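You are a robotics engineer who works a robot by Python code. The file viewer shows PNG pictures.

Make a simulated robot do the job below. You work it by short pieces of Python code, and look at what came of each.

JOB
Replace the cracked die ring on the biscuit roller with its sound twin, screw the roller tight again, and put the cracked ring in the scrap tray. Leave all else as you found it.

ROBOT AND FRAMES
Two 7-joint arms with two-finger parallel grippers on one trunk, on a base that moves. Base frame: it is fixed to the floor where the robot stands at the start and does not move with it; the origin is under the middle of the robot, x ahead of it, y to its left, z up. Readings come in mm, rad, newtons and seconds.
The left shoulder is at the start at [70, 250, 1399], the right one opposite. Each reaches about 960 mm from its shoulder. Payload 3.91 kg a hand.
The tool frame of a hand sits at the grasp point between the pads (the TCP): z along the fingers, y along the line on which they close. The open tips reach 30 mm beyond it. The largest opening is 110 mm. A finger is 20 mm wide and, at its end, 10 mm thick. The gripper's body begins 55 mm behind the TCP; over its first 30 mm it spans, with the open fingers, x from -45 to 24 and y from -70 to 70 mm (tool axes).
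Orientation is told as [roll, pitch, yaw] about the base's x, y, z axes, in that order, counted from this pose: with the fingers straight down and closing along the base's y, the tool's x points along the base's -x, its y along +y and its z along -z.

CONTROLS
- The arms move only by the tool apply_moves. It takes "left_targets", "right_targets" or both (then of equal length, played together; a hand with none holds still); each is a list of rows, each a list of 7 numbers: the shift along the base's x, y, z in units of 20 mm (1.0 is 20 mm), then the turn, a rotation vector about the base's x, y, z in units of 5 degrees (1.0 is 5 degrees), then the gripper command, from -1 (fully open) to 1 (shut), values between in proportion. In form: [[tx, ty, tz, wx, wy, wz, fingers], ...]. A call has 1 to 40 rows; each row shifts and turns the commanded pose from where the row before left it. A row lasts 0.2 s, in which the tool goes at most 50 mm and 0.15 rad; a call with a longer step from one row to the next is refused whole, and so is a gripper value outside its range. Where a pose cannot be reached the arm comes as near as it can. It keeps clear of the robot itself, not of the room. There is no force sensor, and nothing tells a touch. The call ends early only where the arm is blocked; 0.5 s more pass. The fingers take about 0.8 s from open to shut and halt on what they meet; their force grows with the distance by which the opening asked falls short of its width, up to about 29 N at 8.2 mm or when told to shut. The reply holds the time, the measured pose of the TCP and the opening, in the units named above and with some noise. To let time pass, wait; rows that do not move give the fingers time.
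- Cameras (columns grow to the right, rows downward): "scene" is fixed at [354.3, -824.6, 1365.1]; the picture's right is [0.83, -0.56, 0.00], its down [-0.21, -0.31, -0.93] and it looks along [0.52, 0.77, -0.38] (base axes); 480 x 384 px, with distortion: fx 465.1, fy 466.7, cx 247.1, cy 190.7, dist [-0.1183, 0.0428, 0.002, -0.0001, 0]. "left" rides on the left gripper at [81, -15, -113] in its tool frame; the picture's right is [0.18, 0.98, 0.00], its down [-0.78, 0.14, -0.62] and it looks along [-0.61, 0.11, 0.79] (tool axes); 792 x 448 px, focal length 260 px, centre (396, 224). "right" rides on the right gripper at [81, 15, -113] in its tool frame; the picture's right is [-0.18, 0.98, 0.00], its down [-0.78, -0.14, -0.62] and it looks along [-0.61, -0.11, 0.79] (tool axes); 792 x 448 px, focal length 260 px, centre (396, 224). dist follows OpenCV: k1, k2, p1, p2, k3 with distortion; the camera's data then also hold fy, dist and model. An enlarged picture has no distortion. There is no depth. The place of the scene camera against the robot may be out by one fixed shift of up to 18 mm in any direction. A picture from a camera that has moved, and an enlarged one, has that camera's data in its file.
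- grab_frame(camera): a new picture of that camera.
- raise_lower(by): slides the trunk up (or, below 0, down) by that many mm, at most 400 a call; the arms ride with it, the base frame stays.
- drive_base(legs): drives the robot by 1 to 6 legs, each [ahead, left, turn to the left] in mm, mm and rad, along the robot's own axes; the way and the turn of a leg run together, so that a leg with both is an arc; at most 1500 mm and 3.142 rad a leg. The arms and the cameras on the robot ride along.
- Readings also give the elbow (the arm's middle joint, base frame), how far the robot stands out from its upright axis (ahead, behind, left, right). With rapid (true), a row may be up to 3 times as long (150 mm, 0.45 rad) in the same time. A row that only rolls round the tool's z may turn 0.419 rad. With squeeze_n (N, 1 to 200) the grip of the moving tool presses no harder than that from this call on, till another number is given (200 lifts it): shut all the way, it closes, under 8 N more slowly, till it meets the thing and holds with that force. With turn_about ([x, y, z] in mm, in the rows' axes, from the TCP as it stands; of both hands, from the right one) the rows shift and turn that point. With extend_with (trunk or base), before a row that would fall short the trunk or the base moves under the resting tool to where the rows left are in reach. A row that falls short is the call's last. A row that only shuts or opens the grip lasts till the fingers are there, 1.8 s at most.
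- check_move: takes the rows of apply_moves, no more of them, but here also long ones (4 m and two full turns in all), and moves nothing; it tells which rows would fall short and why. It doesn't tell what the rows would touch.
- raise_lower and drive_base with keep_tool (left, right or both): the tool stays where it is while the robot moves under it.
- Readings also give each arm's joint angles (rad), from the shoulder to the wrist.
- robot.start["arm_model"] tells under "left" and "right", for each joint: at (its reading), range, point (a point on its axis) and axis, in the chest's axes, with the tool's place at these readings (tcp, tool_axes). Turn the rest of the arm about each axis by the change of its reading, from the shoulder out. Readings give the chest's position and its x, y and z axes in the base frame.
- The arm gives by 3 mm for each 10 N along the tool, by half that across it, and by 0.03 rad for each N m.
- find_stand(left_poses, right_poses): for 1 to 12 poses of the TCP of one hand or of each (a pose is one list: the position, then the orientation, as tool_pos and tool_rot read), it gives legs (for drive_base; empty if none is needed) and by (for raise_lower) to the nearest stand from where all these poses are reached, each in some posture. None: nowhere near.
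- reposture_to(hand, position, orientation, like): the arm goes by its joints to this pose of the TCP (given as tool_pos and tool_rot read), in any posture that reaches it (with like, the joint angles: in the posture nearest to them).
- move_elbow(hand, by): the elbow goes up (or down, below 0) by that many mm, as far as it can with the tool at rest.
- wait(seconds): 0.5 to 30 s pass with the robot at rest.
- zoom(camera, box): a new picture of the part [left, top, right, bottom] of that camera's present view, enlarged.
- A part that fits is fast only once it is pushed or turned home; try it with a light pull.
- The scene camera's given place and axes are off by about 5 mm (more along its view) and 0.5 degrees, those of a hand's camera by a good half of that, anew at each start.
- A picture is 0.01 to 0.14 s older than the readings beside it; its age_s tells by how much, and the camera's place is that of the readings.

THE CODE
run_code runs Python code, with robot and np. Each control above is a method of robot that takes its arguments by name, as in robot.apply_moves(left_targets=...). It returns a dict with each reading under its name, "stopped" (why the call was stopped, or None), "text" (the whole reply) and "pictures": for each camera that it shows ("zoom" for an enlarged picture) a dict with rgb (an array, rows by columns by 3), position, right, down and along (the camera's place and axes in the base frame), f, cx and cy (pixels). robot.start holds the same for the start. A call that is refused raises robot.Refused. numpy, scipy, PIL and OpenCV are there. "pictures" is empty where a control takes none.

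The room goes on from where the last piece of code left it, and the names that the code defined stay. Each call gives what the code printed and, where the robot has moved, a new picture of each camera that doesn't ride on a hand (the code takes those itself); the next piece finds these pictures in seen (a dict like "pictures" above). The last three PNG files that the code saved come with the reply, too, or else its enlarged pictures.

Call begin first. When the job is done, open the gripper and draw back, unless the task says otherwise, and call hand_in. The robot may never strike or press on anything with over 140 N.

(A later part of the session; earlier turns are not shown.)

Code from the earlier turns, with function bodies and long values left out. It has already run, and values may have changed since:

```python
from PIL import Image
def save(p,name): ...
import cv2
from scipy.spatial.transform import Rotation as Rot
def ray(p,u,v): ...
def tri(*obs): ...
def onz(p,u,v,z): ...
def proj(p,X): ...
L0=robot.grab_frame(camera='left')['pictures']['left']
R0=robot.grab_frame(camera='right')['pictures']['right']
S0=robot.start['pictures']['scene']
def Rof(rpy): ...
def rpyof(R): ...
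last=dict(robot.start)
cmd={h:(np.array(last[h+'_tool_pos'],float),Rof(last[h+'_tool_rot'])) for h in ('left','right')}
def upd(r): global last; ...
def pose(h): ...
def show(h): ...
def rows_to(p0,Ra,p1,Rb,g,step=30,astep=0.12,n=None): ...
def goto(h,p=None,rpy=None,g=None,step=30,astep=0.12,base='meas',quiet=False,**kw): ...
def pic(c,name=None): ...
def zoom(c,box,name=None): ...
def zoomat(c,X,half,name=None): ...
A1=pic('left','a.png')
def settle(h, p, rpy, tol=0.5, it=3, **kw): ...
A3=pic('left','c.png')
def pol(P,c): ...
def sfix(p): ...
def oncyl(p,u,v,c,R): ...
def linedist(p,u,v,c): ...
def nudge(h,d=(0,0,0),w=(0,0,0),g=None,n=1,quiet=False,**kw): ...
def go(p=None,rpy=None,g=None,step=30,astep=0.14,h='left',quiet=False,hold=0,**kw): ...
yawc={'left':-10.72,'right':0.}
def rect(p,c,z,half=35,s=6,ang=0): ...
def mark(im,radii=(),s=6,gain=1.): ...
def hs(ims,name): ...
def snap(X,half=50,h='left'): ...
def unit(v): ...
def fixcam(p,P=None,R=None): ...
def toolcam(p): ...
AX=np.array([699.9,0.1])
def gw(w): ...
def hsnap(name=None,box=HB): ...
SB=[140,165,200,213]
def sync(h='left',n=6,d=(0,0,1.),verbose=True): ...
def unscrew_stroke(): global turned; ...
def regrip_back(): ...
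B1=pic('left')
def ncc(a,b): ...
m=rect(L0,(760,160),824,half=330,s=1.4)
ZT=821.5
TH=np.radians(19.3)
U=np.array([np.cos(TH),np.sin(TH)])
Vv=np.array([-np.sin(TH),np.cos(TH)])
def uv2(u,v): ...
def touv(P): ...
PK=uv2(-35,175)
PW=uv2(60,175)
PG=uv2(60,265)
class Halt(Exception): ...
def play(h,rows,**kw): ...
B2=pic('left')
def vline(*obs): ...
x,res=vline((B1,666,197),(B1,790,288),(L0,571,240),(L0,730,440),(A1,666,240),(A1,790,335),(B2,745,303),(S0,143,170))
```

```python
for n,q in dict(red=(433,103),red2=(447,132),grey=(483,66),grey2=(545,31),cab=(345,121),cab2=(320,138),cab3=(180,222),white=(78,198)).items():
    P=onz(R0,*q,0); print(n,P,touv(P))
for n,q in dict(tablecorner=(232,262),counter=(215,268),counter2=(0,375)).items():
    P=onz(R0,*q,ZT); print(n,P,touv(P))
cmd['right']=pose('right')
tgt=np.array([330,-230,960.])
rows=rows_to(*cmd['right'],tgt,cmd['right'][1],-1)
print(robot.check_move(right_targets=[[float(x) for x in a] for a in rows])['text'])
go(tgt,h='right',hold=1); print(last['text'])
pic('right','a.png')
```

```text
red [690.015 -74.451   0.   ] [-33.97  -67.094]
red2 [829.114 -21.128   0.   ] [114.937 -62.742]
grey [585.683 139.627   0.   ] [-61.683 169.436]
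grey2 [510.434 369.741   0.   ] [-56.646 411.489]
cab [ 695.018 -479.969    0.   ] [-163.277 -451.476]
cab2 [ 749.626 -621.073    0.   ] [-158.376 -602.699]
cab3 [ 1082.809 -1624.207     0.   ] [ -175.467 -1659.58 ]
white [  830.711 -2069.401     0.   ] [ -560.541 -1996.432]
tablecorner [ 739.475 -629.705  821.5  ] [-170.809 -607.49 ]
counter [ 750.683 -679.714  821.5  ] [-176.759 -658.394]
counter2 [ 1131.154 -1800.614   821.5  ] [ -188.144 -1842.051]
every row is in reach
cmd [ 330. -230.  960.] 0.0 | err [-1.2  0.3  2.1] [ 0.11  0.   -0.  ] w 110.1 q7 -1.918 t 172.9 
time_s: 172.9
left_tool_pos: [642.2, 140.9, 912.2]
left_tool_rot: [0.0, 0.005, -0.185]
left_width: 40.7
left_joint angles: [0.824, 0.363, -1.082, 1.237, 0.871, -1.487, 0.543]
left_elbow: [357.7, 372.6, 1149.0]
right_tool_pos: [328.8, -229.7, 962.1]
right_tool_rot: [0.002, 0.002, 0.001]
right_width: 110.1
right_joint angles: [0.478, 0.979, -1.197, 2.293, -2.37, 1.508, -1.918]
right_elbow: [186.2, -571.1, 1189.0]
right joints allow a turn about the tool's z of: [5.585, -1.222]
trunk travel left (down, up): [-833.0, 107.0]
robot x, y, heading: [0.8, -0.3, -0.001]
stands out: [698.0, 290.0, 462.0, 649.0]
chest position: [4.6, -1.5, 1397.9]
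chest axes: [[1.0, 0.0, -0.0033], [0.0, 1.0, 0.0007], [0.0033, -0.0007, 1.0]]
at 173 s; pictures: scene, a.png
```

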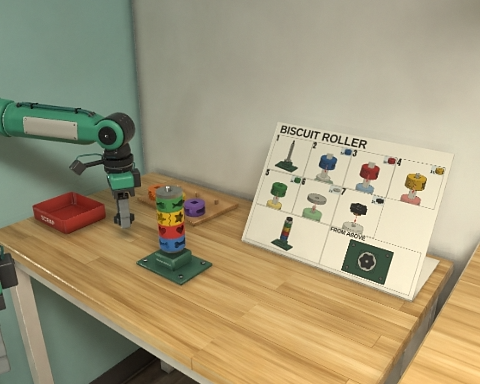

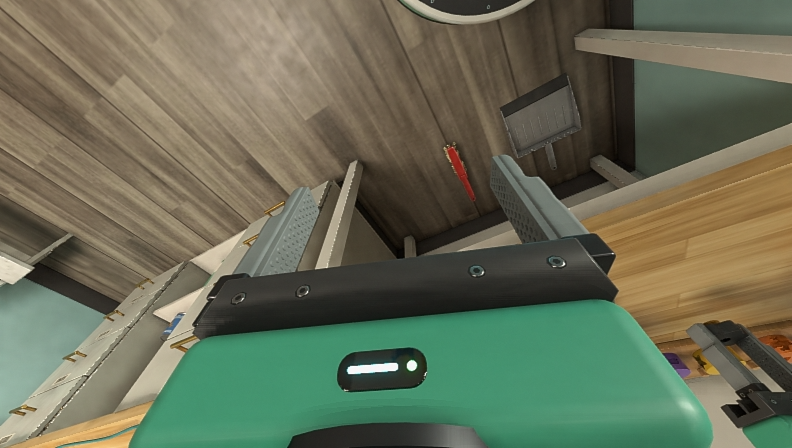

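```python
r=upd(robot.move_elbow(hand='right',by=-150)); print(r['right_elbow'],r['right_joint angles'],r['stands out'],r['stopped'])
r=upd(robot.move_elbow(hand='left',by=-50)); print(r['left_elbow'],r['left_joint angles'],r['stands out'],r['stopped'])
r=upd(robot.drive_base(legs=[[90,-120,0]],keep_tool='left')); print(r['text'])
```

```text
[32.8, -429.2, 1044.8] [-0.154, 0.487, -0.368, 2.293, -2.726, 1.922, -2.517] [698.0, 290.0, 463.0, 509.0] None
[323.1, 336.4, 1101.9] [0.667, 0.248, -0.75, 1.239, 0.6, -1.628, 0.391] [697.0, 290.0, 420.0, 511.0] None
time_s: 179.3
left_tool_pos: [642.2, 143.4, 911.8]
left_tool_rot: [-0.001, 0.004, -0.187]
left_width: 40.7
left_joint angles: [0.431, 0.55, -0.644, 1.609, 0.688, -1.651, 0.375]
left_elbow: [321.4, 331.0, 1086.3]
right_tool_pos: [418.3, -347.6, 962.1]
right_tool_rot: [0.0, 0.002, -0.001]
right_width: 110.1
right_joint angles: [-0.15, 0.489, -0.372, 2.293, -2.726, 1.923, -2.513]
right_elbow: [123.1, -547.5, 1038.9]
trunk travel left (down, up): [-833.0, 107.0]
robot x, y, heading: [91.0, -116.4, 0.0]
stands out: [606.0, 290.0, 536.0, 510.0]
chest position: [92.4, -117.0, 1397.8]
chest axes: [[1.0, -0.0014, -0.0023], [0.0014, 1.0, 0.0], [0.0023, 0.0, 1.0]]
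at 179 s; pictures: scene
```

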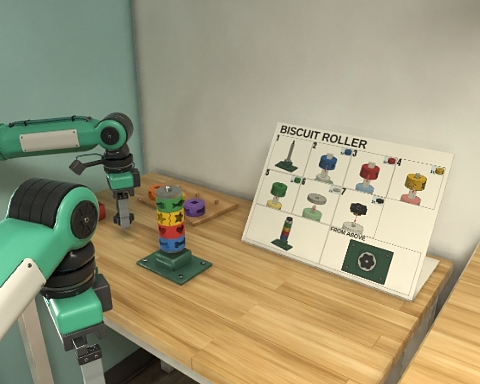

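```python
cmd['right']=pose('right')
tgt=cmd['right'][0]+[-70,-10,-190]
go(tgt,h='right',hold=1); print(last['right_elbow'],last['right_joint angles'])
r=upd(robot.move_elbow(hand='left',by=-35)); print(r['left_elbow'],r['left_joint angles'],r['stands out'],r['stopped'])
r=upd(robot.drive_base(legs=[[60,-90,0]],keep_tool='left')); print(r['text']); print(touv(r['left_elbow']))
```

```text
cmd [ 348.3 -357.6  772.1] 0.0 | err [-0.2  0.2 -0.1] [0. 0. 0.] w 110.1 q7 -2.353 t 181.1 
[92.7, -601.5, 1079.9] [-0.251, 0.656, -0.689, 1.925, -2.827, 1.302, -2.353]
[303.0, 291.0, 1055.5] [0.344, 0.419, -0.442, 1.607, 0.524, -1.745, 0.237] [604.0, 290.0, 486.0, 571.0] None
time_s: 184.9
left_tool_pos: [642.0, 144.9, 910.5]
left_tool_rot: [-0.001, 0.002, -0.187]
left_width: 40.7
left_joint angles: [0.157, 0.602, -0.311, 1.754, 0.627, -1.7, 0.175]
left_elbow: [293.3, 264.1, 1071.5]
right_tool_pos: [407.5, -446.3, 774.0]
right_tool_rot: [0.0, 0.002, -0.001]
right_width: 110.1
right_joint angles: [-0.251, 0.658, -0.688, 1.927, -2.826, 1.304, -2.353]
right_elbow: [150.9, -692.9, 1079.2]
trunk travel left (down, up): [-833.0, 107.0]
robot x, y, heading: [148.2, -205.6, -0.002]
stands out: [542.0, 290.0, 555.0, 570.0]
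chest position: [152.4, -206.3, 1397.6]
chest axes: [[1.0, -0.0013, -0.0016], [0.0013, 1.0, -0.0005], [0.0016, 0.0005, 1.0]]
[-296.494  383.551]
at 185 s; pictures: scene
```

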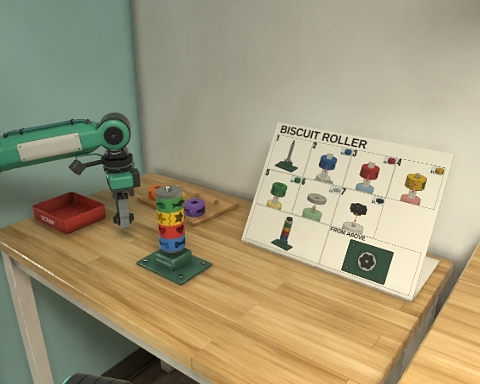

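```python
def ev(): return touv(last['left_elbow'])[1]
def resync(h='left'):
    pm,Rm=pose(h); cmd[h]=(pm,Rm); e=np.degrees(rpyof(Rm))[2]; yawc[h]=e+360*np.round((yawc[h]-e)/360)
def guard():
    if ev()>425:
        print('elbow v',ev(),end=' -> '); r=upd(robot.move_elbow(hand='left',by=-50)); print(ev(),r['left_joint angles'],r['stopped'])
        if ev()>455: raise Halt('elbow near wall')
def travel(p,yaw=None,seg=50,step=25):
    p0=cmd['left'][0].copy(); p1=np.array([p0[i] if p[i] is None else p[i] for i in range(3)],float); y0=yawc['left']; y1=y0 if yaw is None else yaw
    n=max(1,int(np.ceil(np.linalg.norm(p1-p0)/seg)))
    for i in range(1,n+1):
        guard(); go(p0+(p1-p0)*i/n,y0+(y1-y0)*i/n,step=step,quiet=i<n,hold=int(i==n))
    print('   elbow',last['left_elbow'],'v',round(ev()),'q',last['left_joint angles'])
resync(); sync(); 
travel([*PK,900],-10.5); sync(); 
travel([*PK,866]); B3=pic('left','a.png'); zoom('scene',[70,200,170,280],'b.png')
```

```text
sync [-0.317 -0.117  0.35 ] sd [0.662 0.734 0.33 ] rot [ 0.021  0.113 -0.   ]
cmd [609.027 153.697 900.   ] -10.5 | err [ 1.073  0.703 -0.3  ] [-0.01  0.24 -0.21] w 40.7 q7 0.182 t 188.9 
   elbow [259.5, 276.6, 1074.8] v 407 q [0.059, 0.639, -0.281, 1.813, 0.634, -1.66, 0.182]
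sync [ 0.89   0.77  -0.067] sd [0.329 0.492 0.576] rot [-0.018  0.217 -0.214]
cmd [609.027 153.697 866.   ] -10.5 | err [-1.627 -1.097  0.1  ] [-0.04  0.12 -0.21] w 40.7 q7 0.162 t 192.8 
   elbow [253.1, 267.8, 1069.5] v 400 q [0.049, 0.616, -0.307, 1.744, 0.6, -1.587, 0.162]
at 193 s; pictures: scene, a.png, b.png
```

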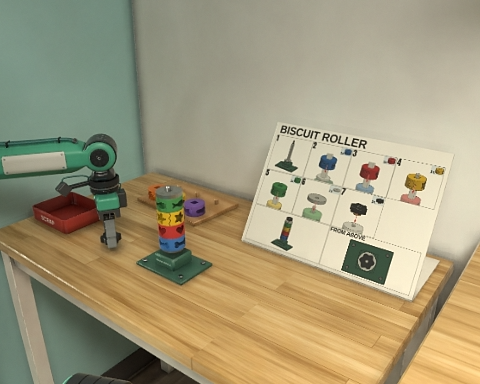

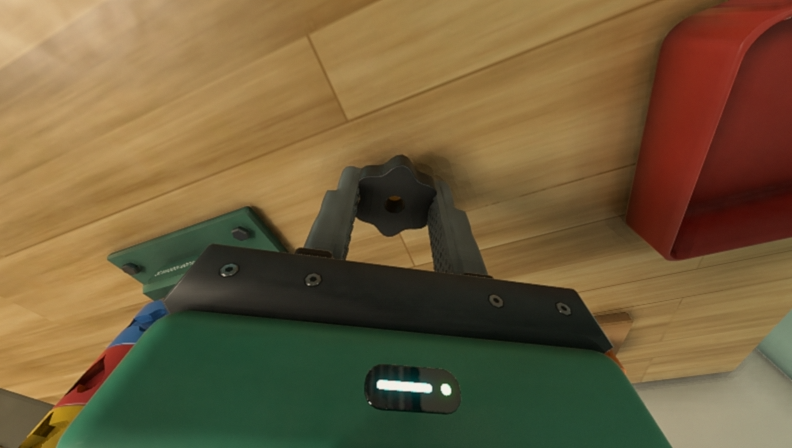

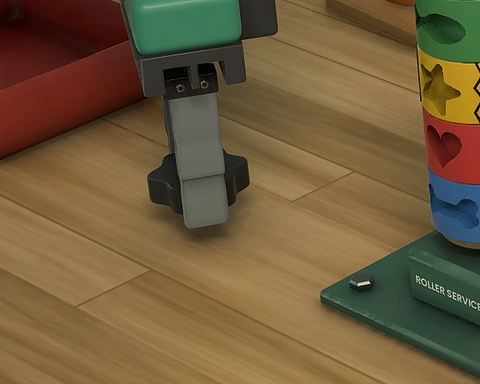

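```python
for z in (859,857,855,853,851):
    go([None,None,z],step=4,hold=1)
    if pose('left')[0][2]-z>1.8: break
hsnap('a.png'); zoom('scene',[85,220,145,268],'b.png')
```

```text
cmd [609.027 153.697 859.   ] -10.5 | err [ 0.373 -0.697  0.4  ] [-0.01  0.24 -0.21] w 40.7 q7 0.155 t 193.5 
cmd [609.027 153.697 857.   ] -10.5 | err [-0.527 -1.097 -0.4  ] [-0.01  0.24 -0.21] w 40.7 q7 0.154 t 194.1 
cmd [609.027 153.697 855.   ] -10.5 | err [-0.427 -0.297  0.   ] [-0.01  0.24 -0.21] w 40.7 q7 0.154 t 194.7 
cmd [609.027 153.697 853.   ] -10.5 | err [0.673 0.803 0.7  ] [ 0.02  0.11 -0.21] w 40.7 q7 0.152 t 195.4 
cmd [609.027 153.697 851.   ] -10.5 | err [0.873 0.503 2.6  ] [ 0.08  0.1  -0.21] w 40.7 q7 0.152 t 195.8
at 196 s; pictures: scene, a.png, b.png
```

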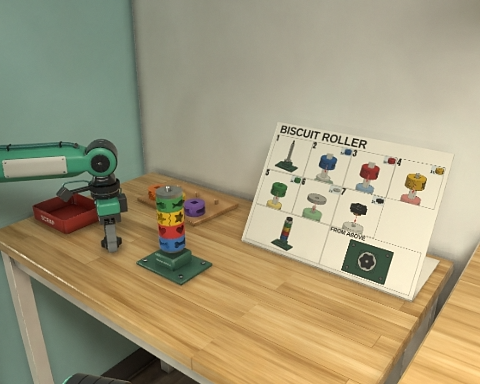

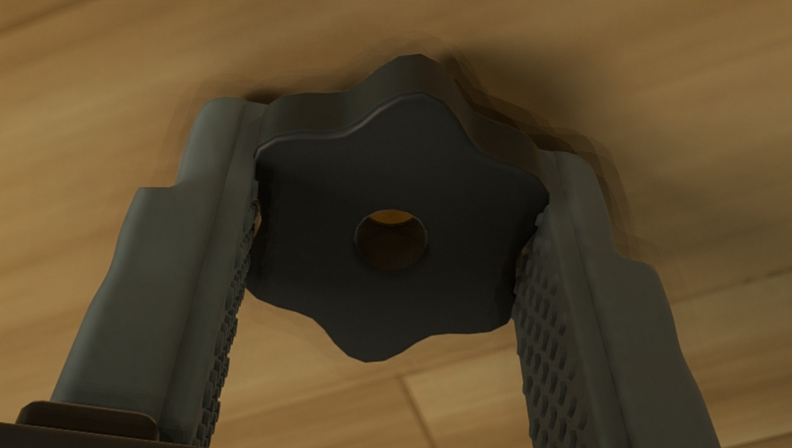

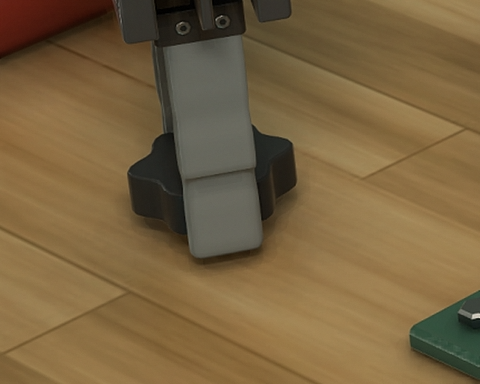

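```python
go([None,None,853.2],hold=1)
go(g=gw(50),hold=1); go(g=gw(72),hold=1); KN2=hsnap()
go([None,None,895],step=10,hold=1); sync(); pic('left','a.png')
travel([*PK,975]); travel([660,105,1055],19.3); travel([*AX,1060],19.3); sync()
W0=hsnap('b.png',[290,100,502,220])
```

```text
cmd [609.027 153.697 853.2  ] -10.5 | err [0.773 0.303 0.5  ] [ 0.04  0.23 -0.27] w 40.7 q7 0.154 t 196.3 
cmd [609.027 153.697 853.2  ] -10.5 | err [-0.927 -0.397  0.   ] [ 0.06  0.34 -0.27] w 50.4 q7 0.154 t 197.3 
cmd [609.027 153.697 853.2  ] -10.5 | err [-0.627 -0.197  0.4  ] [-0.05  0.36 -0.27] w 72.3 q7 0.152 t 198.1 
cmd [609.027 153.697 895.   ] -10.5 | err [-0.227 -0.297  1.4  ] [ 0.06  0.34 -0.27] w 72.3 q7 0.183 t 199.7 
sync [ 0.123 -0.164  0.3  ] sd [0.67  0.596 0.583] rot [ 0.007  0.348 -0.271]
cmd [609.027 153.697 975.   ] -10.5 | err [-1.027 -1.797  0.7  ] [ 0.05  0.28 -0.21] w 72.3 q7 0.257 t 205.2 
   elbow [274.4, 294.3, 1090.7] v 418 q [0.112, 0.695, -0.246, 1.958, 0.728, -1.822, 0.257]
cmd [ 660.  105. 1055.] 19.3 | err [-0.4  0.  -0.5] [0.01 0.31 0.01] w 72.3 q7 1.009 t 208.2 
   elbow [367.9, 311.8, 1145.7] v 404 q [0.469, 0.764, -0.525, 1.946, 0.93, -1.892, 1.009]
cmd [ 699.9    0.1 1060. ] 19.3 | err [-0.3  0.5  0.1] [0.01 0.31 0.01] w 72.3 q7 1.237 t 210.9 
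   elbow [457.1, 274.0, 1173.7] v 339 q [0.782, 0.651, -0.908, 1.829, 1.007, -1.812, 1.237]
sync [-0.233 -1.1   -0.917] sd [0.17  0.739 0.72 ] rot [-0.035  0.332 -0.001]
at 214 s; pictures: scene, a.png, b.png
```

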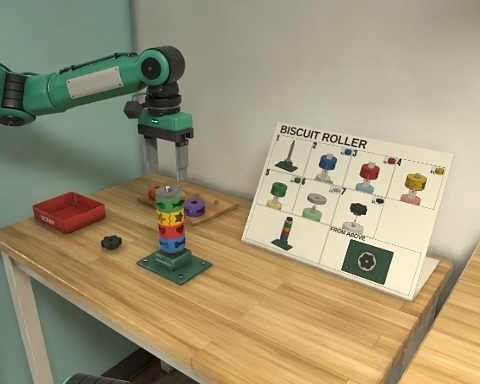

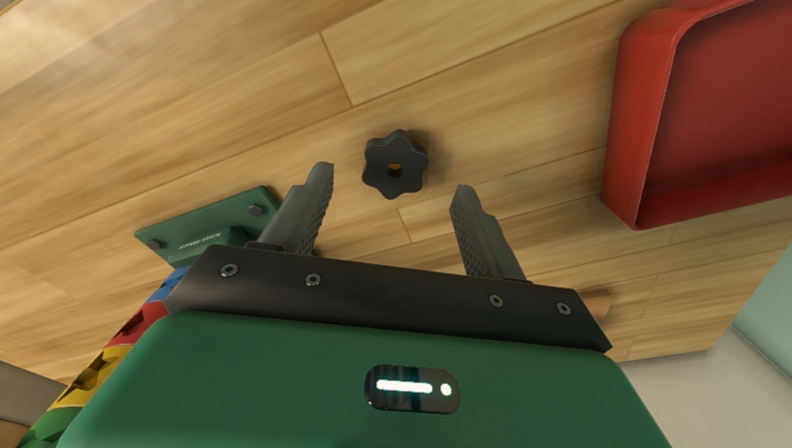

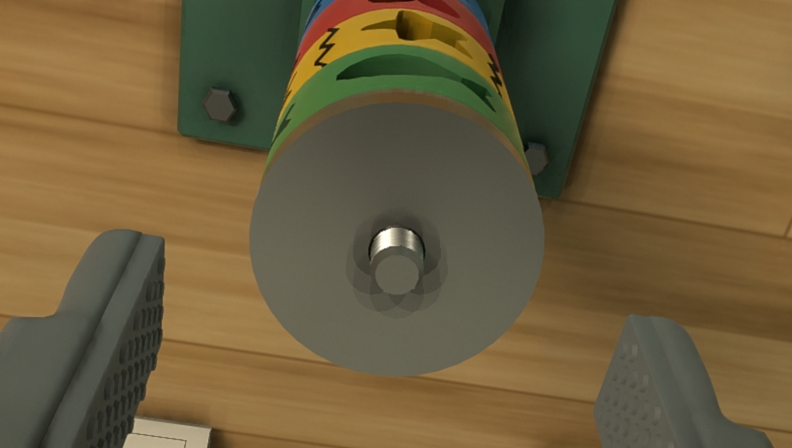

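```python
def syncrot(w,h='left'):
    cmd[h]=(cmd[h][0],Rot.from_rotvec(np.radians(w)).as_matrix()@cmd[h][1])
syncrot([0,0.28,-0.1]); go([*AX,1060],19.3,hold=2)
W0=hsnap(None,[290,100,502,220])
def view(p,c,z,radii=(28,),half=36,s=7,ang=19.3,gain=1.5,sq=None):
    im=mark(rect(fixcam(p),c,z,half,s,ang),radii,s,gain)
    if sq:
        n=im.shape[0]; a=int((n/2-0.5-sq/2*s)*16); b=int((n/2-0.5+sq/2*s)*16); cv2.rectangle(im,(a,a),(b,b),(255,0,255),1,cv2.LINE_AA,4)
    return im
a=view(W0,AX,998.5,(28,5.5)); b=view(W0,AX,1009,(4,5))
go([*AX,1060],109.3,hold=2); W1=hsnap(None,[290,100,502,220])
c=view(W1,AX,998.5,(28,5.5)); d=view(W1,AX,1009,(4,5))
go([*AX,1060],-70.7,hold=2); W2=hsnap(None,[290,100,502,220])
e=view(W2,AX,998.5,(28,5.5)); f=view(W2,AX,1009,(4,5))
hs([a,c,e],'a.png'); hs([b,d,f],'b.png')
```

```text
cmd [ 699.9    0.1 1060. ] 19.3 | err [-0.4 -0.3  0.3] [ 0.11 -0.32  0.01] w 72.3 q7 1.239 t 215.1 
cmd [ 699.9    0.1 1060. ] 109.3 | err [ 0.  -0.6  0.6] [0.51 0.12 0.02] w 72.3 q7 2.793 t 218.0 
cmd [ 699.9    0.1 1060. ] -70.7 | err [-0.1 -0.1  0.7] [-0.31  0.2  -0.23] w 72.3 q7 -0.227 t 223.1
at 223 s; pictures: scene, a.png, b.png
```

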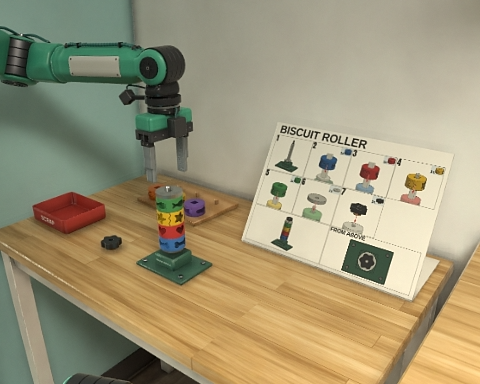

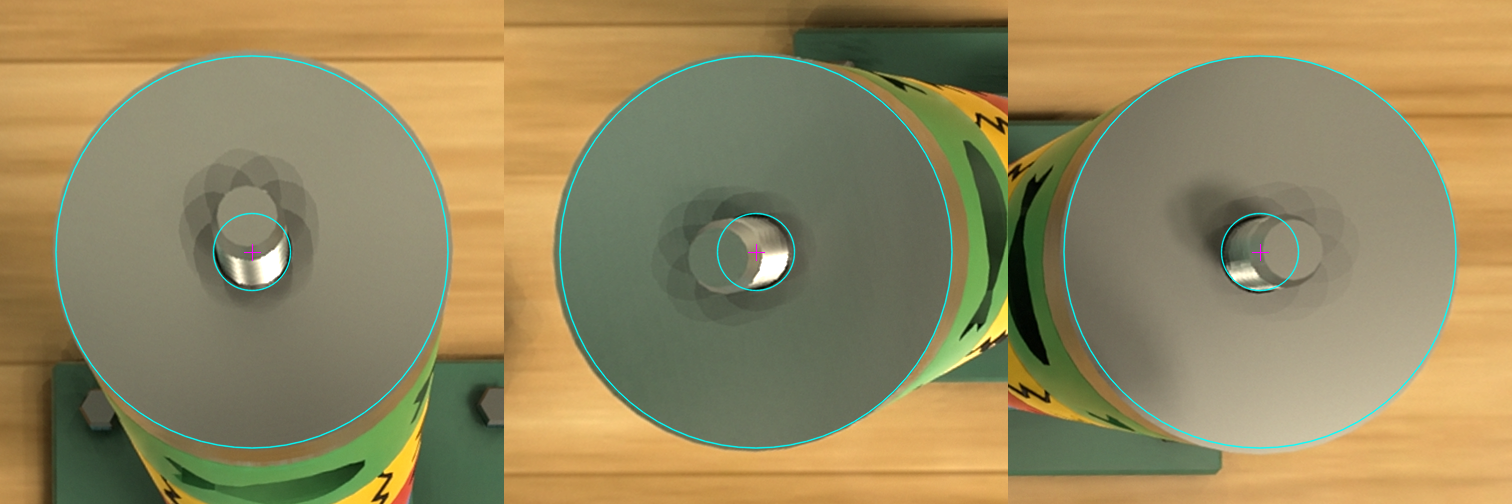

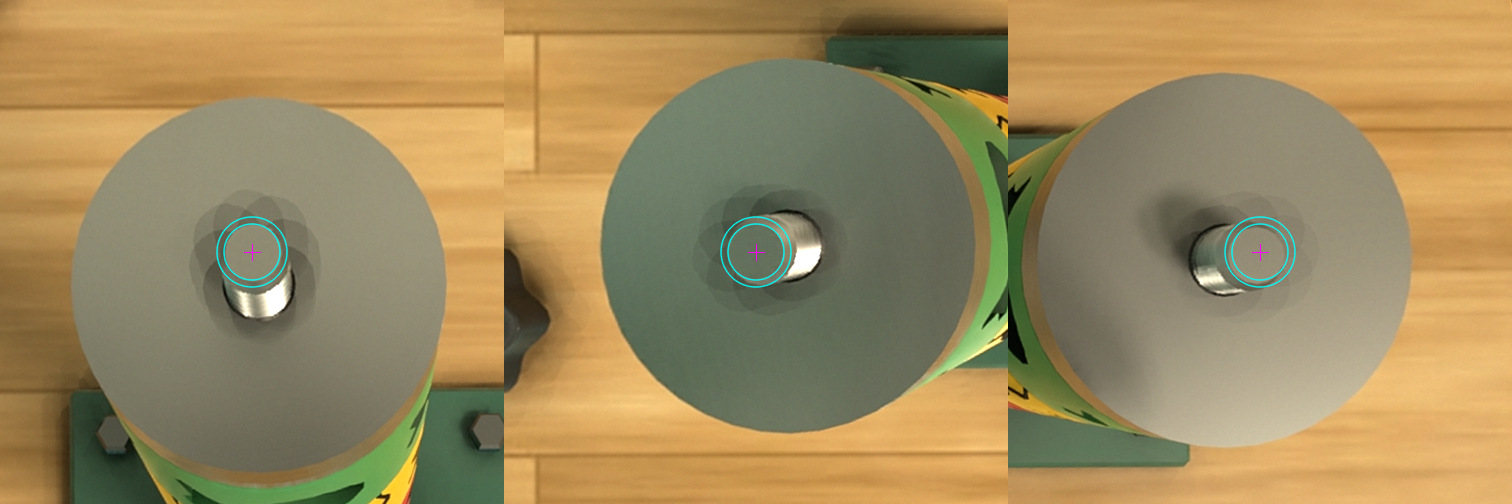

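```python
YG=64.3
go([*AX,1050],YG,g=gw(70),astep=0.2,hold=1)
go([*AX,1022],step=10,hold=1); go(g=gw(61),hold=2)
hsnap('a.png',[270,110,522,253]); zoom('scene',[140,165,200,213],'b.png')
```

```text
cmd [ 699.9    0.1 1050. ] 64.3 | err [ 0.9 -0.1 -0.4] [ 0.1  -0.05  0.16] w 69.5 q7 2.044 t 226.0 
cmd [ 699.9    0.1 1022. ] 64.3 | err [0.5 0.6 0. ] [ 0.15  0.18 -0.19] w 69.5 q7 2.025 t 227.0 
cmd [ 699.9    0.1 1022. ] 64.3 | err [0.8 1.1 0.2] [ 0.15  0.18 -0.19] w 60.6 q7 2.023 t 228.0
at 228 s; pictures: scene, a.png, b.png
```

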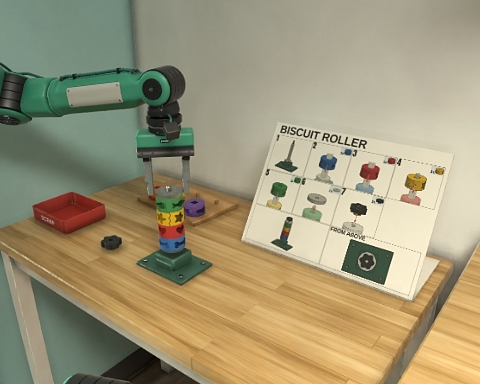

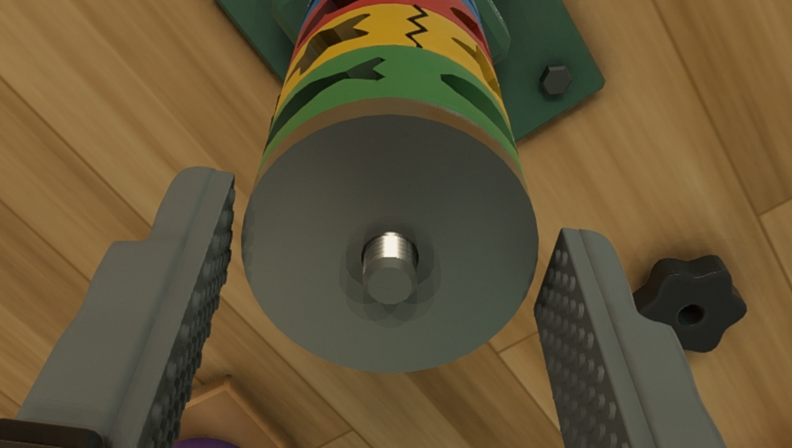

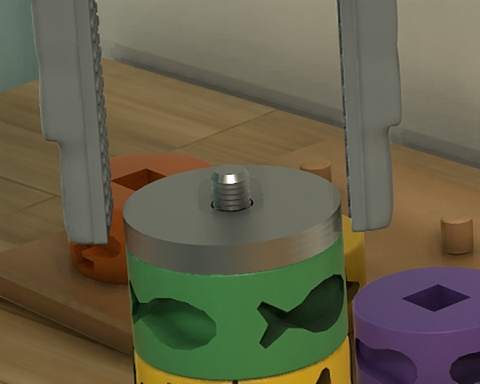

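```python
go([*AX,1021],hold=1); go(g=1,hold=2)
WB=[270,110,522,253]
WH0=hsnap(None,WB); s_a=zoom('scene',SB)
go([*AX,1025],step=2,hold=1); s_b=zoom('scene',SB)
go([*AX,1045],step=4,hold=1); s_c=zoom('scene',SB)
WH1=hsnap('a.png',WB); hs([s_a['rgb'],s_b['rgb'],s_c['rgb']],'b.png')
```

```text
cmd [ 699.9    0.1 1021. ] 64.3 | err [0.  0.5 0.3] [ 0.15  0.18 -0.19] w 60.6 q7 2.023 t 228.8 
cmd [ 699.9    0.1 1021. ] 64.3 | err [-0.3  0.9  0.2] [-0.1  -0.08 -0.13] w 53.9 q7 2.021 t 229.8 
cmd [ 699.9    0.1 1025. ] 64.3 | err [-0.8 -0.7  1.5] [-0.1  -0.08 -0.13] w 53.9 q7 2.025 t 230.5 
cmd [ 699.9    0.1 1045. ] 64.3 | err [ 0.4 -0.7  0.5] [-0.1  -0.08 -0.13] w 53.9 q7 2.042 t 231.8
at 232 s; pictures: scene, a.png, b.png
```

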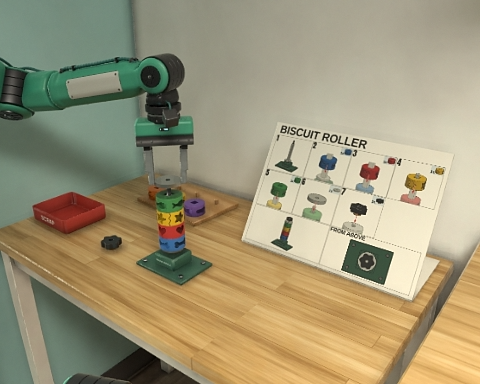

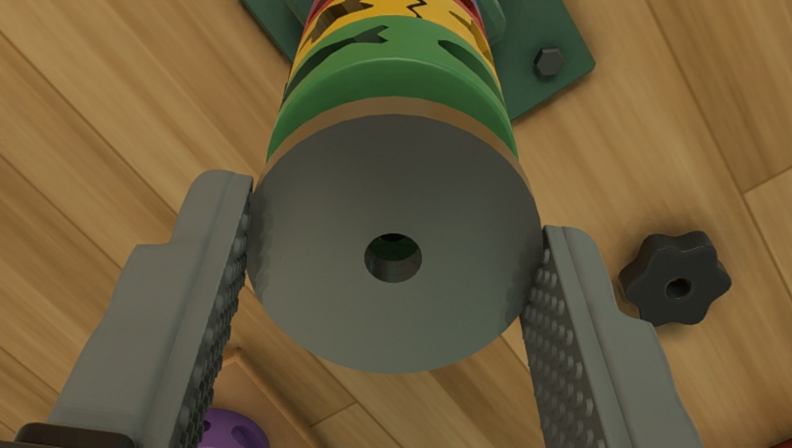

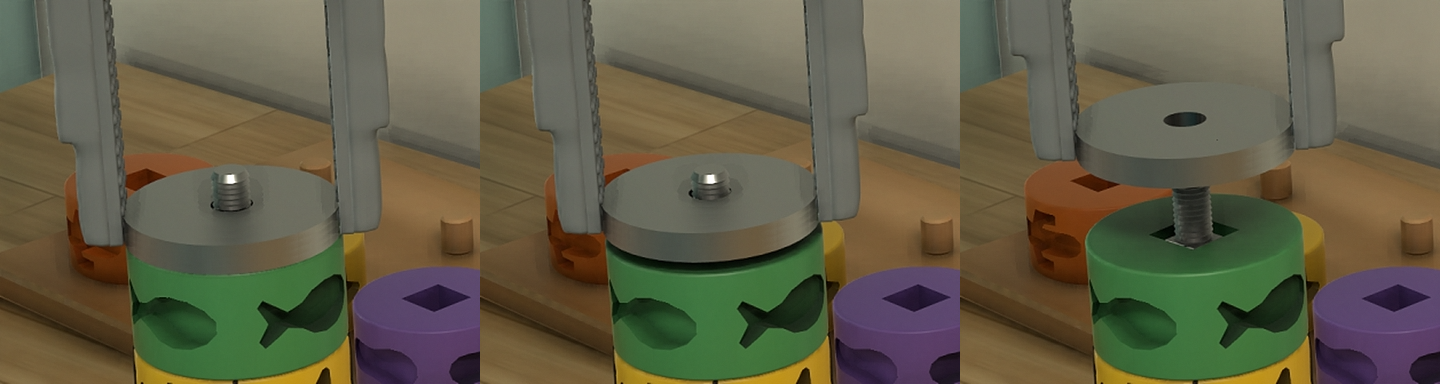

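```python
def lower_until(zs,thr=1.8):
    for z in zs:
        go([None,None,z],step=4,hold=1)
        if pose('left')[0][2]-z>thr: return True
    return False
go([*AX,1055]); travel([695,110,1055],19.3); travel([*PW,975]); travel([*PW,865]); sync()
go([*PW,860],hold=1); print(lower_until([856,854,852,850]))
hsnap('a.png',WB); zoom('scene',[100,190,170,246],'b.png')
```

```text
cmd [ 699.9    0.1 1055. ] 64.3 | err [-0.9  0.2  1.2] [-0.1  -0.08 -0.01] w 53.9 q7 2.047 t 232.5 
cmd [ 695.  110. 1055.] 19.3 | err [0.4 2.  0. ] [0.11 0.04 0.12] w 53.9 q7 1.112 t 235.1 
   elbow [416.1, 354.5, 1241.4] v 428 q [0.845, 0.941, -1.021, 1.836, 1.162, -1.609, 1.112]
elbow v 428.28304189310916 -> 418.38966328536134 [0.688, 0.862, -0.789, 1.838, 1.065, -1.731, 1.052] None
elbow v 437.8936709916618 -> 413.8003101062647 [0.471, 0.799, -0.552, 1.735, 0.911, -1.723, 0.843] None
cmd [698.688 185.096 975.   ] 19.3 | err [ 1.312 -1.296  1.6  ] [0.   0.   0.12] w 53.9 q7 0.782 t 240.0 
   elbow [355.1, 327.2, 1149.6] v 423 q [0.44, 0.819, -0.546, 1.67, 0.908, -1.649, 0.782]
cmd [698.688 185.096 865.   ] 19.3 | err [0.912 0.104 1.   ] [ 0.15 -0.07  0.12] w 53.9 q7 0.698 t 242.6 
   elbow [348.6, 298.7, 1117.8] v 398 q [0.377, 0.724, -0.604, 1.456, 0.806, -1.44, 0.698]
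sync [-0.621 -0.429  1.133] sd [0.475 0.55  0.639] rot [ 0.127 -0.016  0.123]
cmd [698.688 185.096 860.   ] 19.3 | err [-0.088 -0.596 -0.1  ] [ 0.15 -0.07  0.12] w 53.9 q7 0.695 t 246.7 
cmd [698.688 185.096 856.   ] 19.3 | err [ 1.412 -0.796 -0.7  ] [0.11 0.04 0.12] w 53.9 q7 0.689 t 247.2 
cmd [698.688 185.096 854.   ] 19.3 | err [ 0.812 -0.896 -0.4  ] [0.11 0.04 0.12] w 53.9 q7 0.686 t 247.8 
cmd [698.688 185.096 852.   ] 19.3 | err [-0.988 -1.096  0.2  ] [0.11 0.04 0.12] w 53.9 q7 0.686 t 248.3 
cmd [698.688 185.096 850.   ] 19.3 | err [-0.788 -1.396  1.7  ] [0.   0.   0.12] w 53.9 q7 0.684 t 248.8 
False
at 249 s; pictures: scene, a.png, b.png
```

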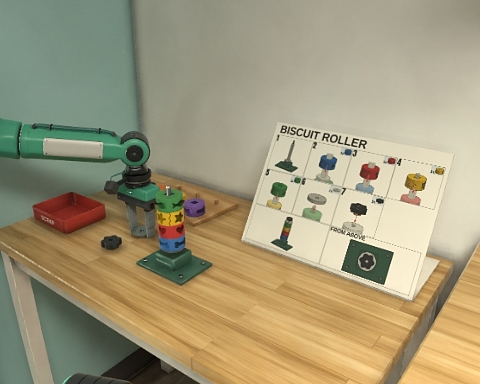

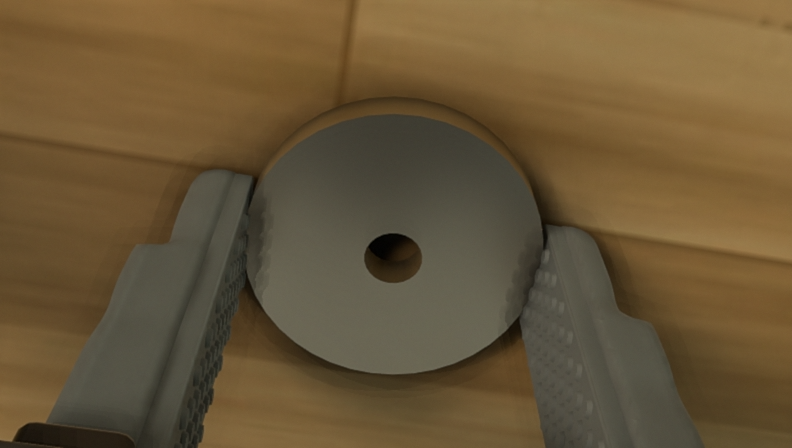

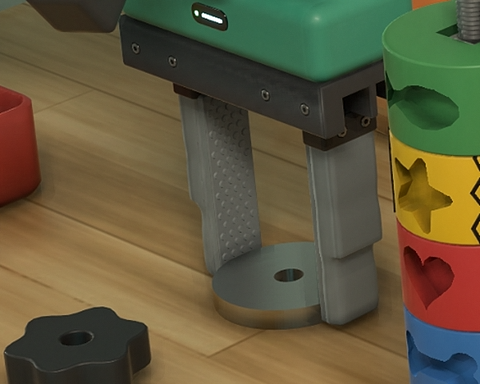

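```python
go([None,None,851.7],hold=1); go(g=gw(62),hold=1); go(g=gw(74),hold=1); WH2=hsnap(None,WB)
go([None,None,890],step=10,hold=1); WH3=hsnap(None,WB)
travel([*PW,975]); travel([695,110,1050],19.3); travel([*AX,1050],YG); sync(); go([*AX,1050],hold=1)
GR0=hsnap('a.png',[290,100,502,220])
hs([view(GR0,AX,990.5,(28,),sq=16),view(WH3,PW,829.5,(28,5.5))],'b.png')
```

```text
cmd [698.688 185.096 851.7  ] 19.3 | err [-1.288 -1.596  0.2  ] [0.11 0.04 0.12] w 53.9 q7 0.686 t 249.3 
cmd [698.688 185.096 851.7  ] 19.3 | err [-0.788 -1.296  0.3  ] [0.11 0.04 0.12] w 61.9 q7 0.684 t 250.1 
cmd [698.688 185.096 851.7  ] 19.3 | err [-1.388 -1.196  0.2  ] [0.07 0.15 0.12] w 73.6 q7 0.684 t 250.9 
cmd [698.688 185.096 890.   ] 19.3 | err [-0.788 -0.096 -0.3  ] [0.07 0.15 0.12] w 73.6 q7 0.716 t 252.2 
cmd [698.688 185.096 975.   ] 19.3 | err [-0.888  0.004  0.5  ] [0.07 0.15 0.12] w 73.6 q7 0.773 t 254.1 
   elbow [352.1, 324.0, 1148.1] v 421 q [0.428, 0.813, -0.529, 1.672, 0.901, -1.656, 0.773]
cmd [ 695.  110. 1050.] 19.3 | err [-0.5 -0.1 -0.5] [0.16 0.06 0.12] w 73.6 q7 0.995 t 256.6 
   elbow [394.7, 316.9, 1164.5] v 400 q [0.59, 0.787, -0.642, 1.831, 0.974, -1.813, 0.995]
cmd [ 699.9    0.1 1050. ] 64.3 | err [ 1.3 -0.4 -0.8] [ 0.26  0.   -0.24] w 73.6 q7 1.993 t 260.1 
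   elbow [452.5, 266.2, 1162.8] v 333 q [0.738, 0.628, -0.866, 1.82, 0.958, -1.824, 1.993]
sync [ 0.65   0.033 -0.05 ] sd [0.407 0.639 0.711] rot [ 0.315  0.081 -0.128]
cmd [ 699.9    0.1 1050. ] 64.3 | err [-0.8  1.4 -0.8] [ 0.23  0.08 -0.13] w 73.6 q7 1.993 t 263.8
at 264 s; pictures: scene, a.png, b.png
```

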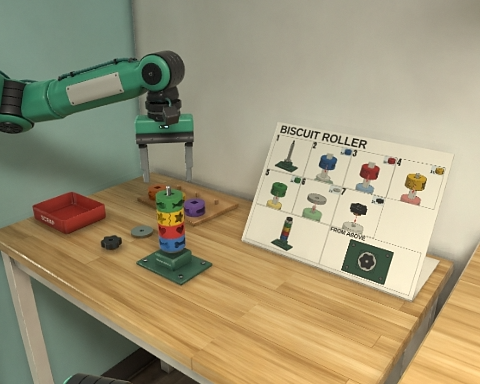

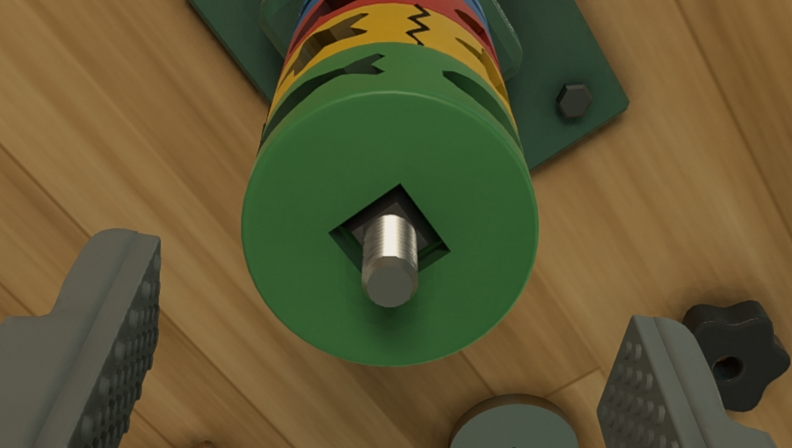

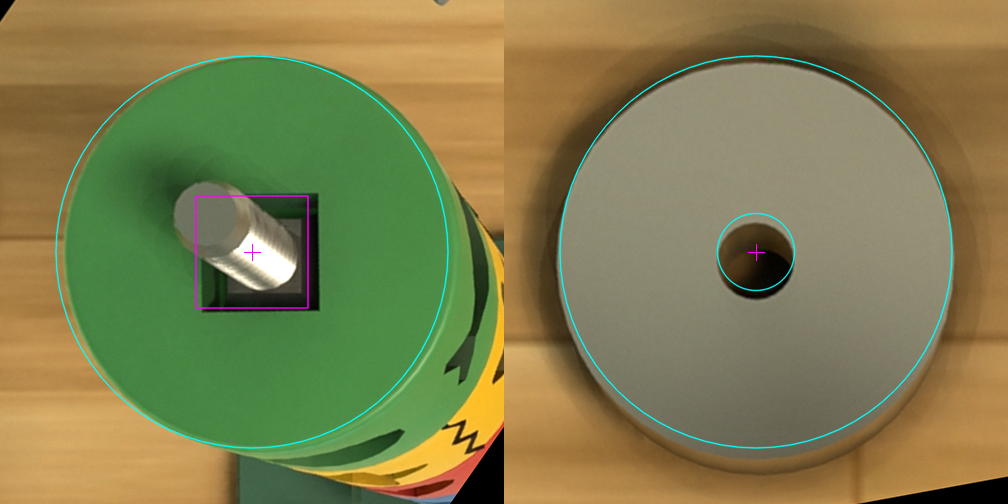

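```python
def vfix(du,dv):
    # the thing is seen at (du,dv) from where it truly is -> the hand is off by the opposite
    d=du*U+dv*Vv; cmd['left']=(cmd['left'][0]-np.array([*d,0]),cmd['left'][1])
vfix(-0.1,-1.0)
go([*AX,996.5],step=10,hold=1); RB=[270,140,522,283]
GR1=hsnap(None,RB)
go(g=gw(61),hold=1); go(g=1,hold=2); GR2=hsnap('a.png',RB)
hs([view(GR1,AX,990.5,(28,),sq=16.6),view(GR2,AX,990.5,(28,),sq=16.6)],'b.png'); zoom('scene',SB,'c.png')
```

```text
cmd [699.9   0.1 996.5] 64.3 | err [-0.1 -0.4 -0.3] [ 0.31  0.11 -0.24] w 73.6 q7 1.957 t 265.4 
cmd [699.9   0.1 996.5] 64.3 | err [-0.6 -0.6 -0.4] [ 0.08 -0.23 -0.19] w 61.0 q7 1.958 t 266.2 
cmd [699.9   0.1 996.5] 64.3 | err [ 0.  -0.6 -0.3] [ 0.03 -0.08 -0.19] w 55.1 q7 1.953 t 267.4
at 267 s; pictures: scene, a.png, b.png, c.png
```

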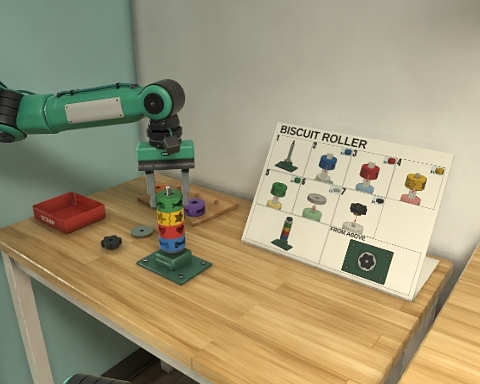

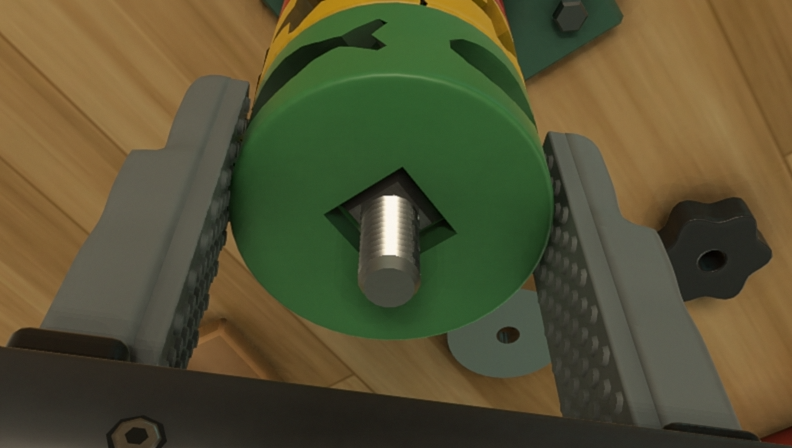

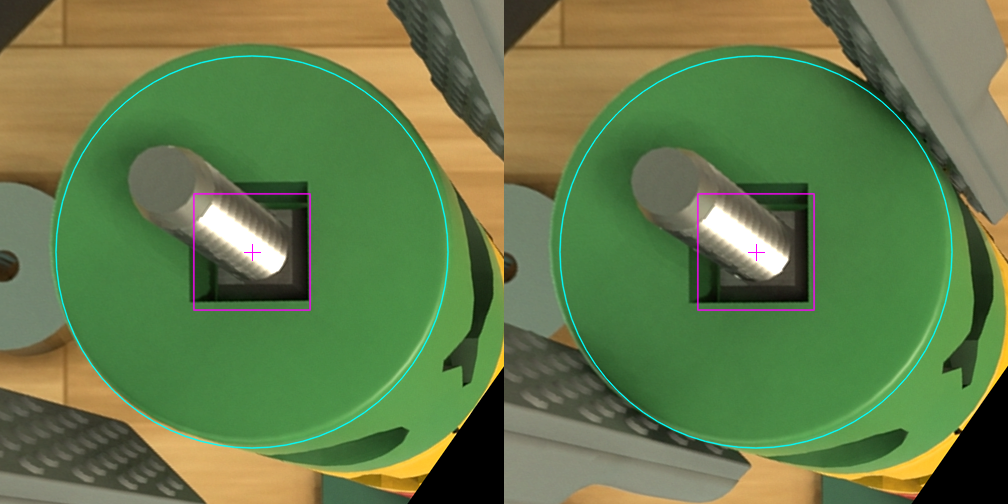

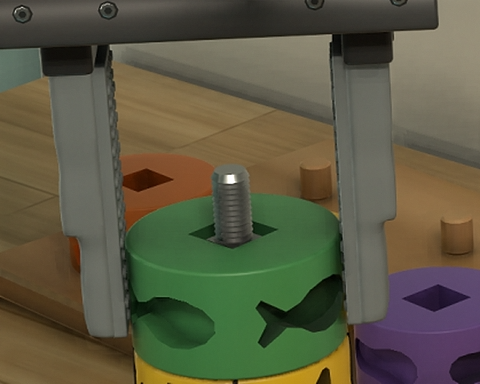

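```python
ims=[]
for z in (1001,1022,1040,1056):
    go([*AX,z],step=4,hold=1); ims.append(zoom('scene',[140,160,200,220])['rgb'][:,60:420])
    if abs(pose('left')[0][2]-z)>3: break
hs(ims,'b.png'); GR3=hsnap('a.png',RB)
```

```text
cmd [ 699.9    0.1 1001. ] 64.3 | err [ 0.   0.3 -0.8] [ 0.03 -0.08 -0.19] w 55.1 q7 1.957 t 268.2 
cmd [ 699.9    0.1 1022. ] 64.3 | err [ 0.4 -1.1 -0.3] [ 0.03 -0.08 -0.19] w 55.1 q7 1.979 t 269.9 
cmd [ 699.9    0.1 1040. ] 64.3 | err [ 0.3 -1.1  0.4] [-0.02 -0.18 -0.19] w 55.1 q7 1.99 t 271.2 
cmd [ 699.9    0.1 1056. ] 64.3 | err [-2.5  0.7 -1.8] [ 0.08 -0.1  -0.19] w 55.1 q7 2.028 t 272.5
at 273 s; pictures: scene, b.png, a.png
```

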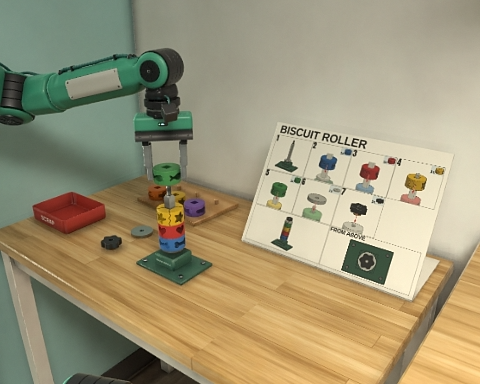

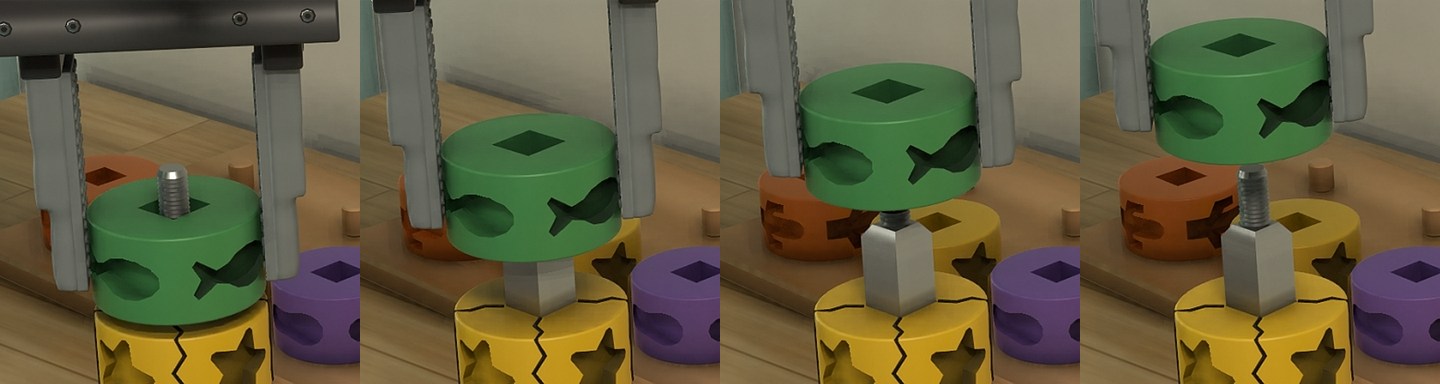

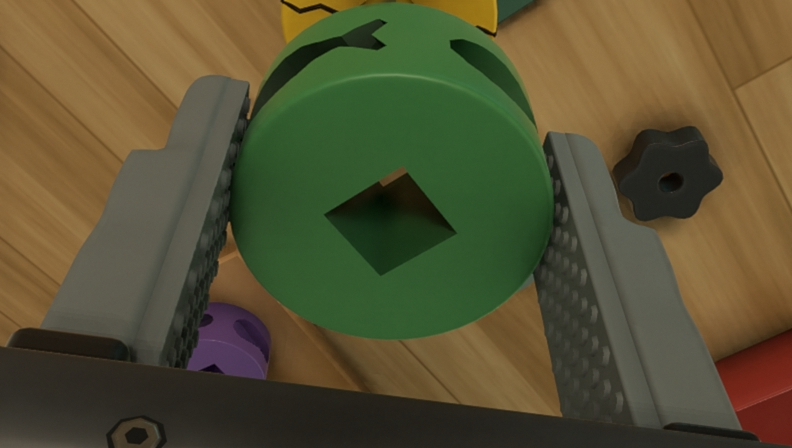

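```python
PG=uv2(105,258); print(PG)
travel([705,110,1056],19.3); travel([710,170,975]); travel([*PG,925]); travel([*PG,872]); sync()
go([*PG,866],hold=1); print(lower_until([861,859,857,855]))
pic('left','a.png'); zoom('scene',[100,180,170,236],'b.png')
```

```text
[713.726 278.305]
cmd [ 705.  110. 1056.] 19.3 | err [-1.4 -0.  -1.9] [ 0.12 -0.51  0.24] w 55.1 q7 1.087 t 275.3 
   elbow [415.9, 348.1, 1221.0] v 422 q [0.805, 0.902, -0.948, 1.813, 1.126, -1.648, 1.087]
elbow v 433.1313187820459 -> 415.8336928673662 [0.628, 0.84, -0.74, 1.761, 1.011, -1.696, 0.965] None
cmd [710. 170. 975.] 19.3 | err [-0.9  0.8 -0.4] [ 0.   -0.18  0.01] w 55.1 q7 0.855 t 279.4 
   elbow [376.5, 338.6, 1177.6] v 426 q [0.562, 0.867, -0.744, 1.648, 0.986, -1.564, 0.855]
elbow v 426.3649767143795 -> 391.2019718367975 [0.41, 0.709, -0.442, 1.649, 0.803, -1.726, 0.728] None
cmd [713.726 278.305 925.   ] 19.3 | err [ 0.274 -0.505  0.7  ] [ 0.   -0.18  0.01] w 55.1 q7 0.496 t 283.0 
   elbow [345.1, 323.3, 1139.9] v 422 q [0.379, 0.787, -0.394, 1.414, 0.846, -1.55, 0.496]
cmd [713.726 278.305 872.   ] 19.3 | err [-0.026 -1.305 -1.1  ] [-0.02 -0.13  0.01] w 55.1 q7 0.452 t 284.4 
   elbow [344.0, 306.0, 1122.3] v 406 q [0.363, 0.735, -0.419, 1.3, 0.806, -1.445, 0.452]
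sync [-0.543  0.312  0.3  ] sd [0.437 0.177 0.455] rot [ 0.003 -0.181  0.009]
cmd [713.726 278.305 866.   ] 19.3 | err [ 0.874  0.295 -1.6  ] [ 0.   -0.18  0.01] w 55.1 q7 0.445 t 288.1 
cmd [713.726 278.305 861.   ] 19.3 | err [-0.226 -2.005  0.2  ] [ 0.   -0.18  0.01] w 55.1 q7 0.442 t 288.8 
cmd [713.726 278.305 859.   ] 19.3 | err [ 0.374 -1.805  0.2  ] [ 0.   -0.18  0.01] w 55.1 q7 0.44 t 289.3 
cmd [713.726 278.305 857.   ] 19.3 | err [ 0.974 -1.105  0.8  ] [ 0.   -0.18  0.01] w 55.1 q7 0.435 t 289.8 
cmd [713.726 278.305 855.   ] 19.3 | err [-1.126 -0.705  1.4  ] [ 0.   -0.18  0.01] w 55.1 q7 0.436 t 290.3 
False
at 290 s; pictures: scene, a.png, b.png
```

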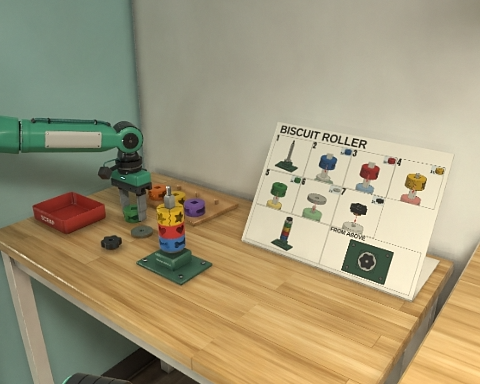

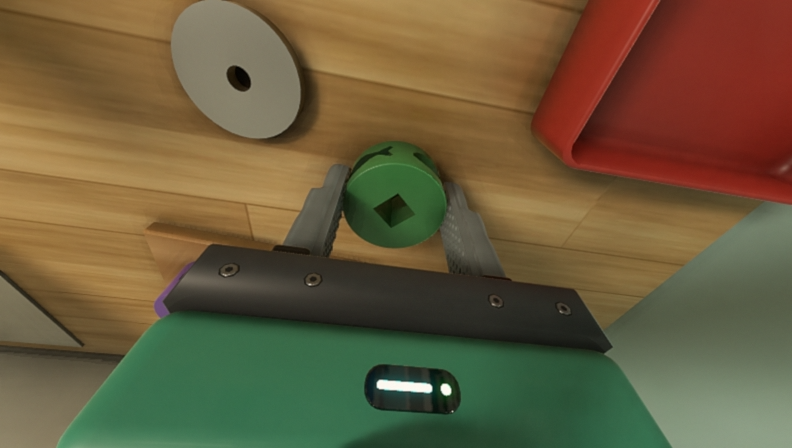

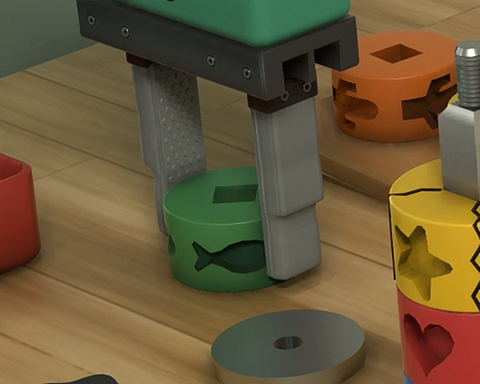

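```python
go([None,None,856.5],hold=1); go(g=gw(62),hold=1); go(g=gw(74),hold=1); GR4=hsnap(None,RB)
go([None,None,915],step=12,hold=1); GR5=hsnap(None,WB)
travel([730,265,945],19.3); go(g=-1,hold=2)
T0=pic('left','a.png'); T0z=zoomat('left',[843,277,850],45,'b.png')
```

```text
cmd [713.726 278.305 856.5  ] 19.3 | err [ 0.574 -0.905  0.9  ] [ 0.   -0.18  0.01] w 55.1 q7 0.436 t 290.8 
cmd [713.726 278.305 856.5  ] 19.3 | err [ 0.174 -0.705  0.7  ] [-0.02 -0.13  0.01] w 62.1 q7 0.435 t 291.8 
cmd [713.726 278.305 856.5  ] 19.3 | err [ 0.474 -1.105  0.6  ] [-0.09 -0.09  0.01] w 74.1 q7 0.435 t 292.6 
cmd [713.726 278.305 915.   ] 19.3 | err [-0.826 -1.205  0.8  ] [-0.07 -0.15  0.01] w 74.1 q7 0.487 t 294.0 
cmd [730. 265. 945.] 19.3 | err [ 0.1 -0.1  0. ] [-0.09 -0.09  0.01] w 74.1 q7 0.51 t 294.8 
   elbow [360.0, 316.0, 1136.9] v 410 q [0.429, 0.763, -0.4, 1.414, 0.834, -1.602, 0.51]
cmd [730. 265. 945.] 19.3 | err [ 0.5 -0.4 -0.2] [-0.09 -0.09  0.01] w 110.0 q7 0.508 t 296.0
at 296 s; pictures: scene, a.png, b.png
```

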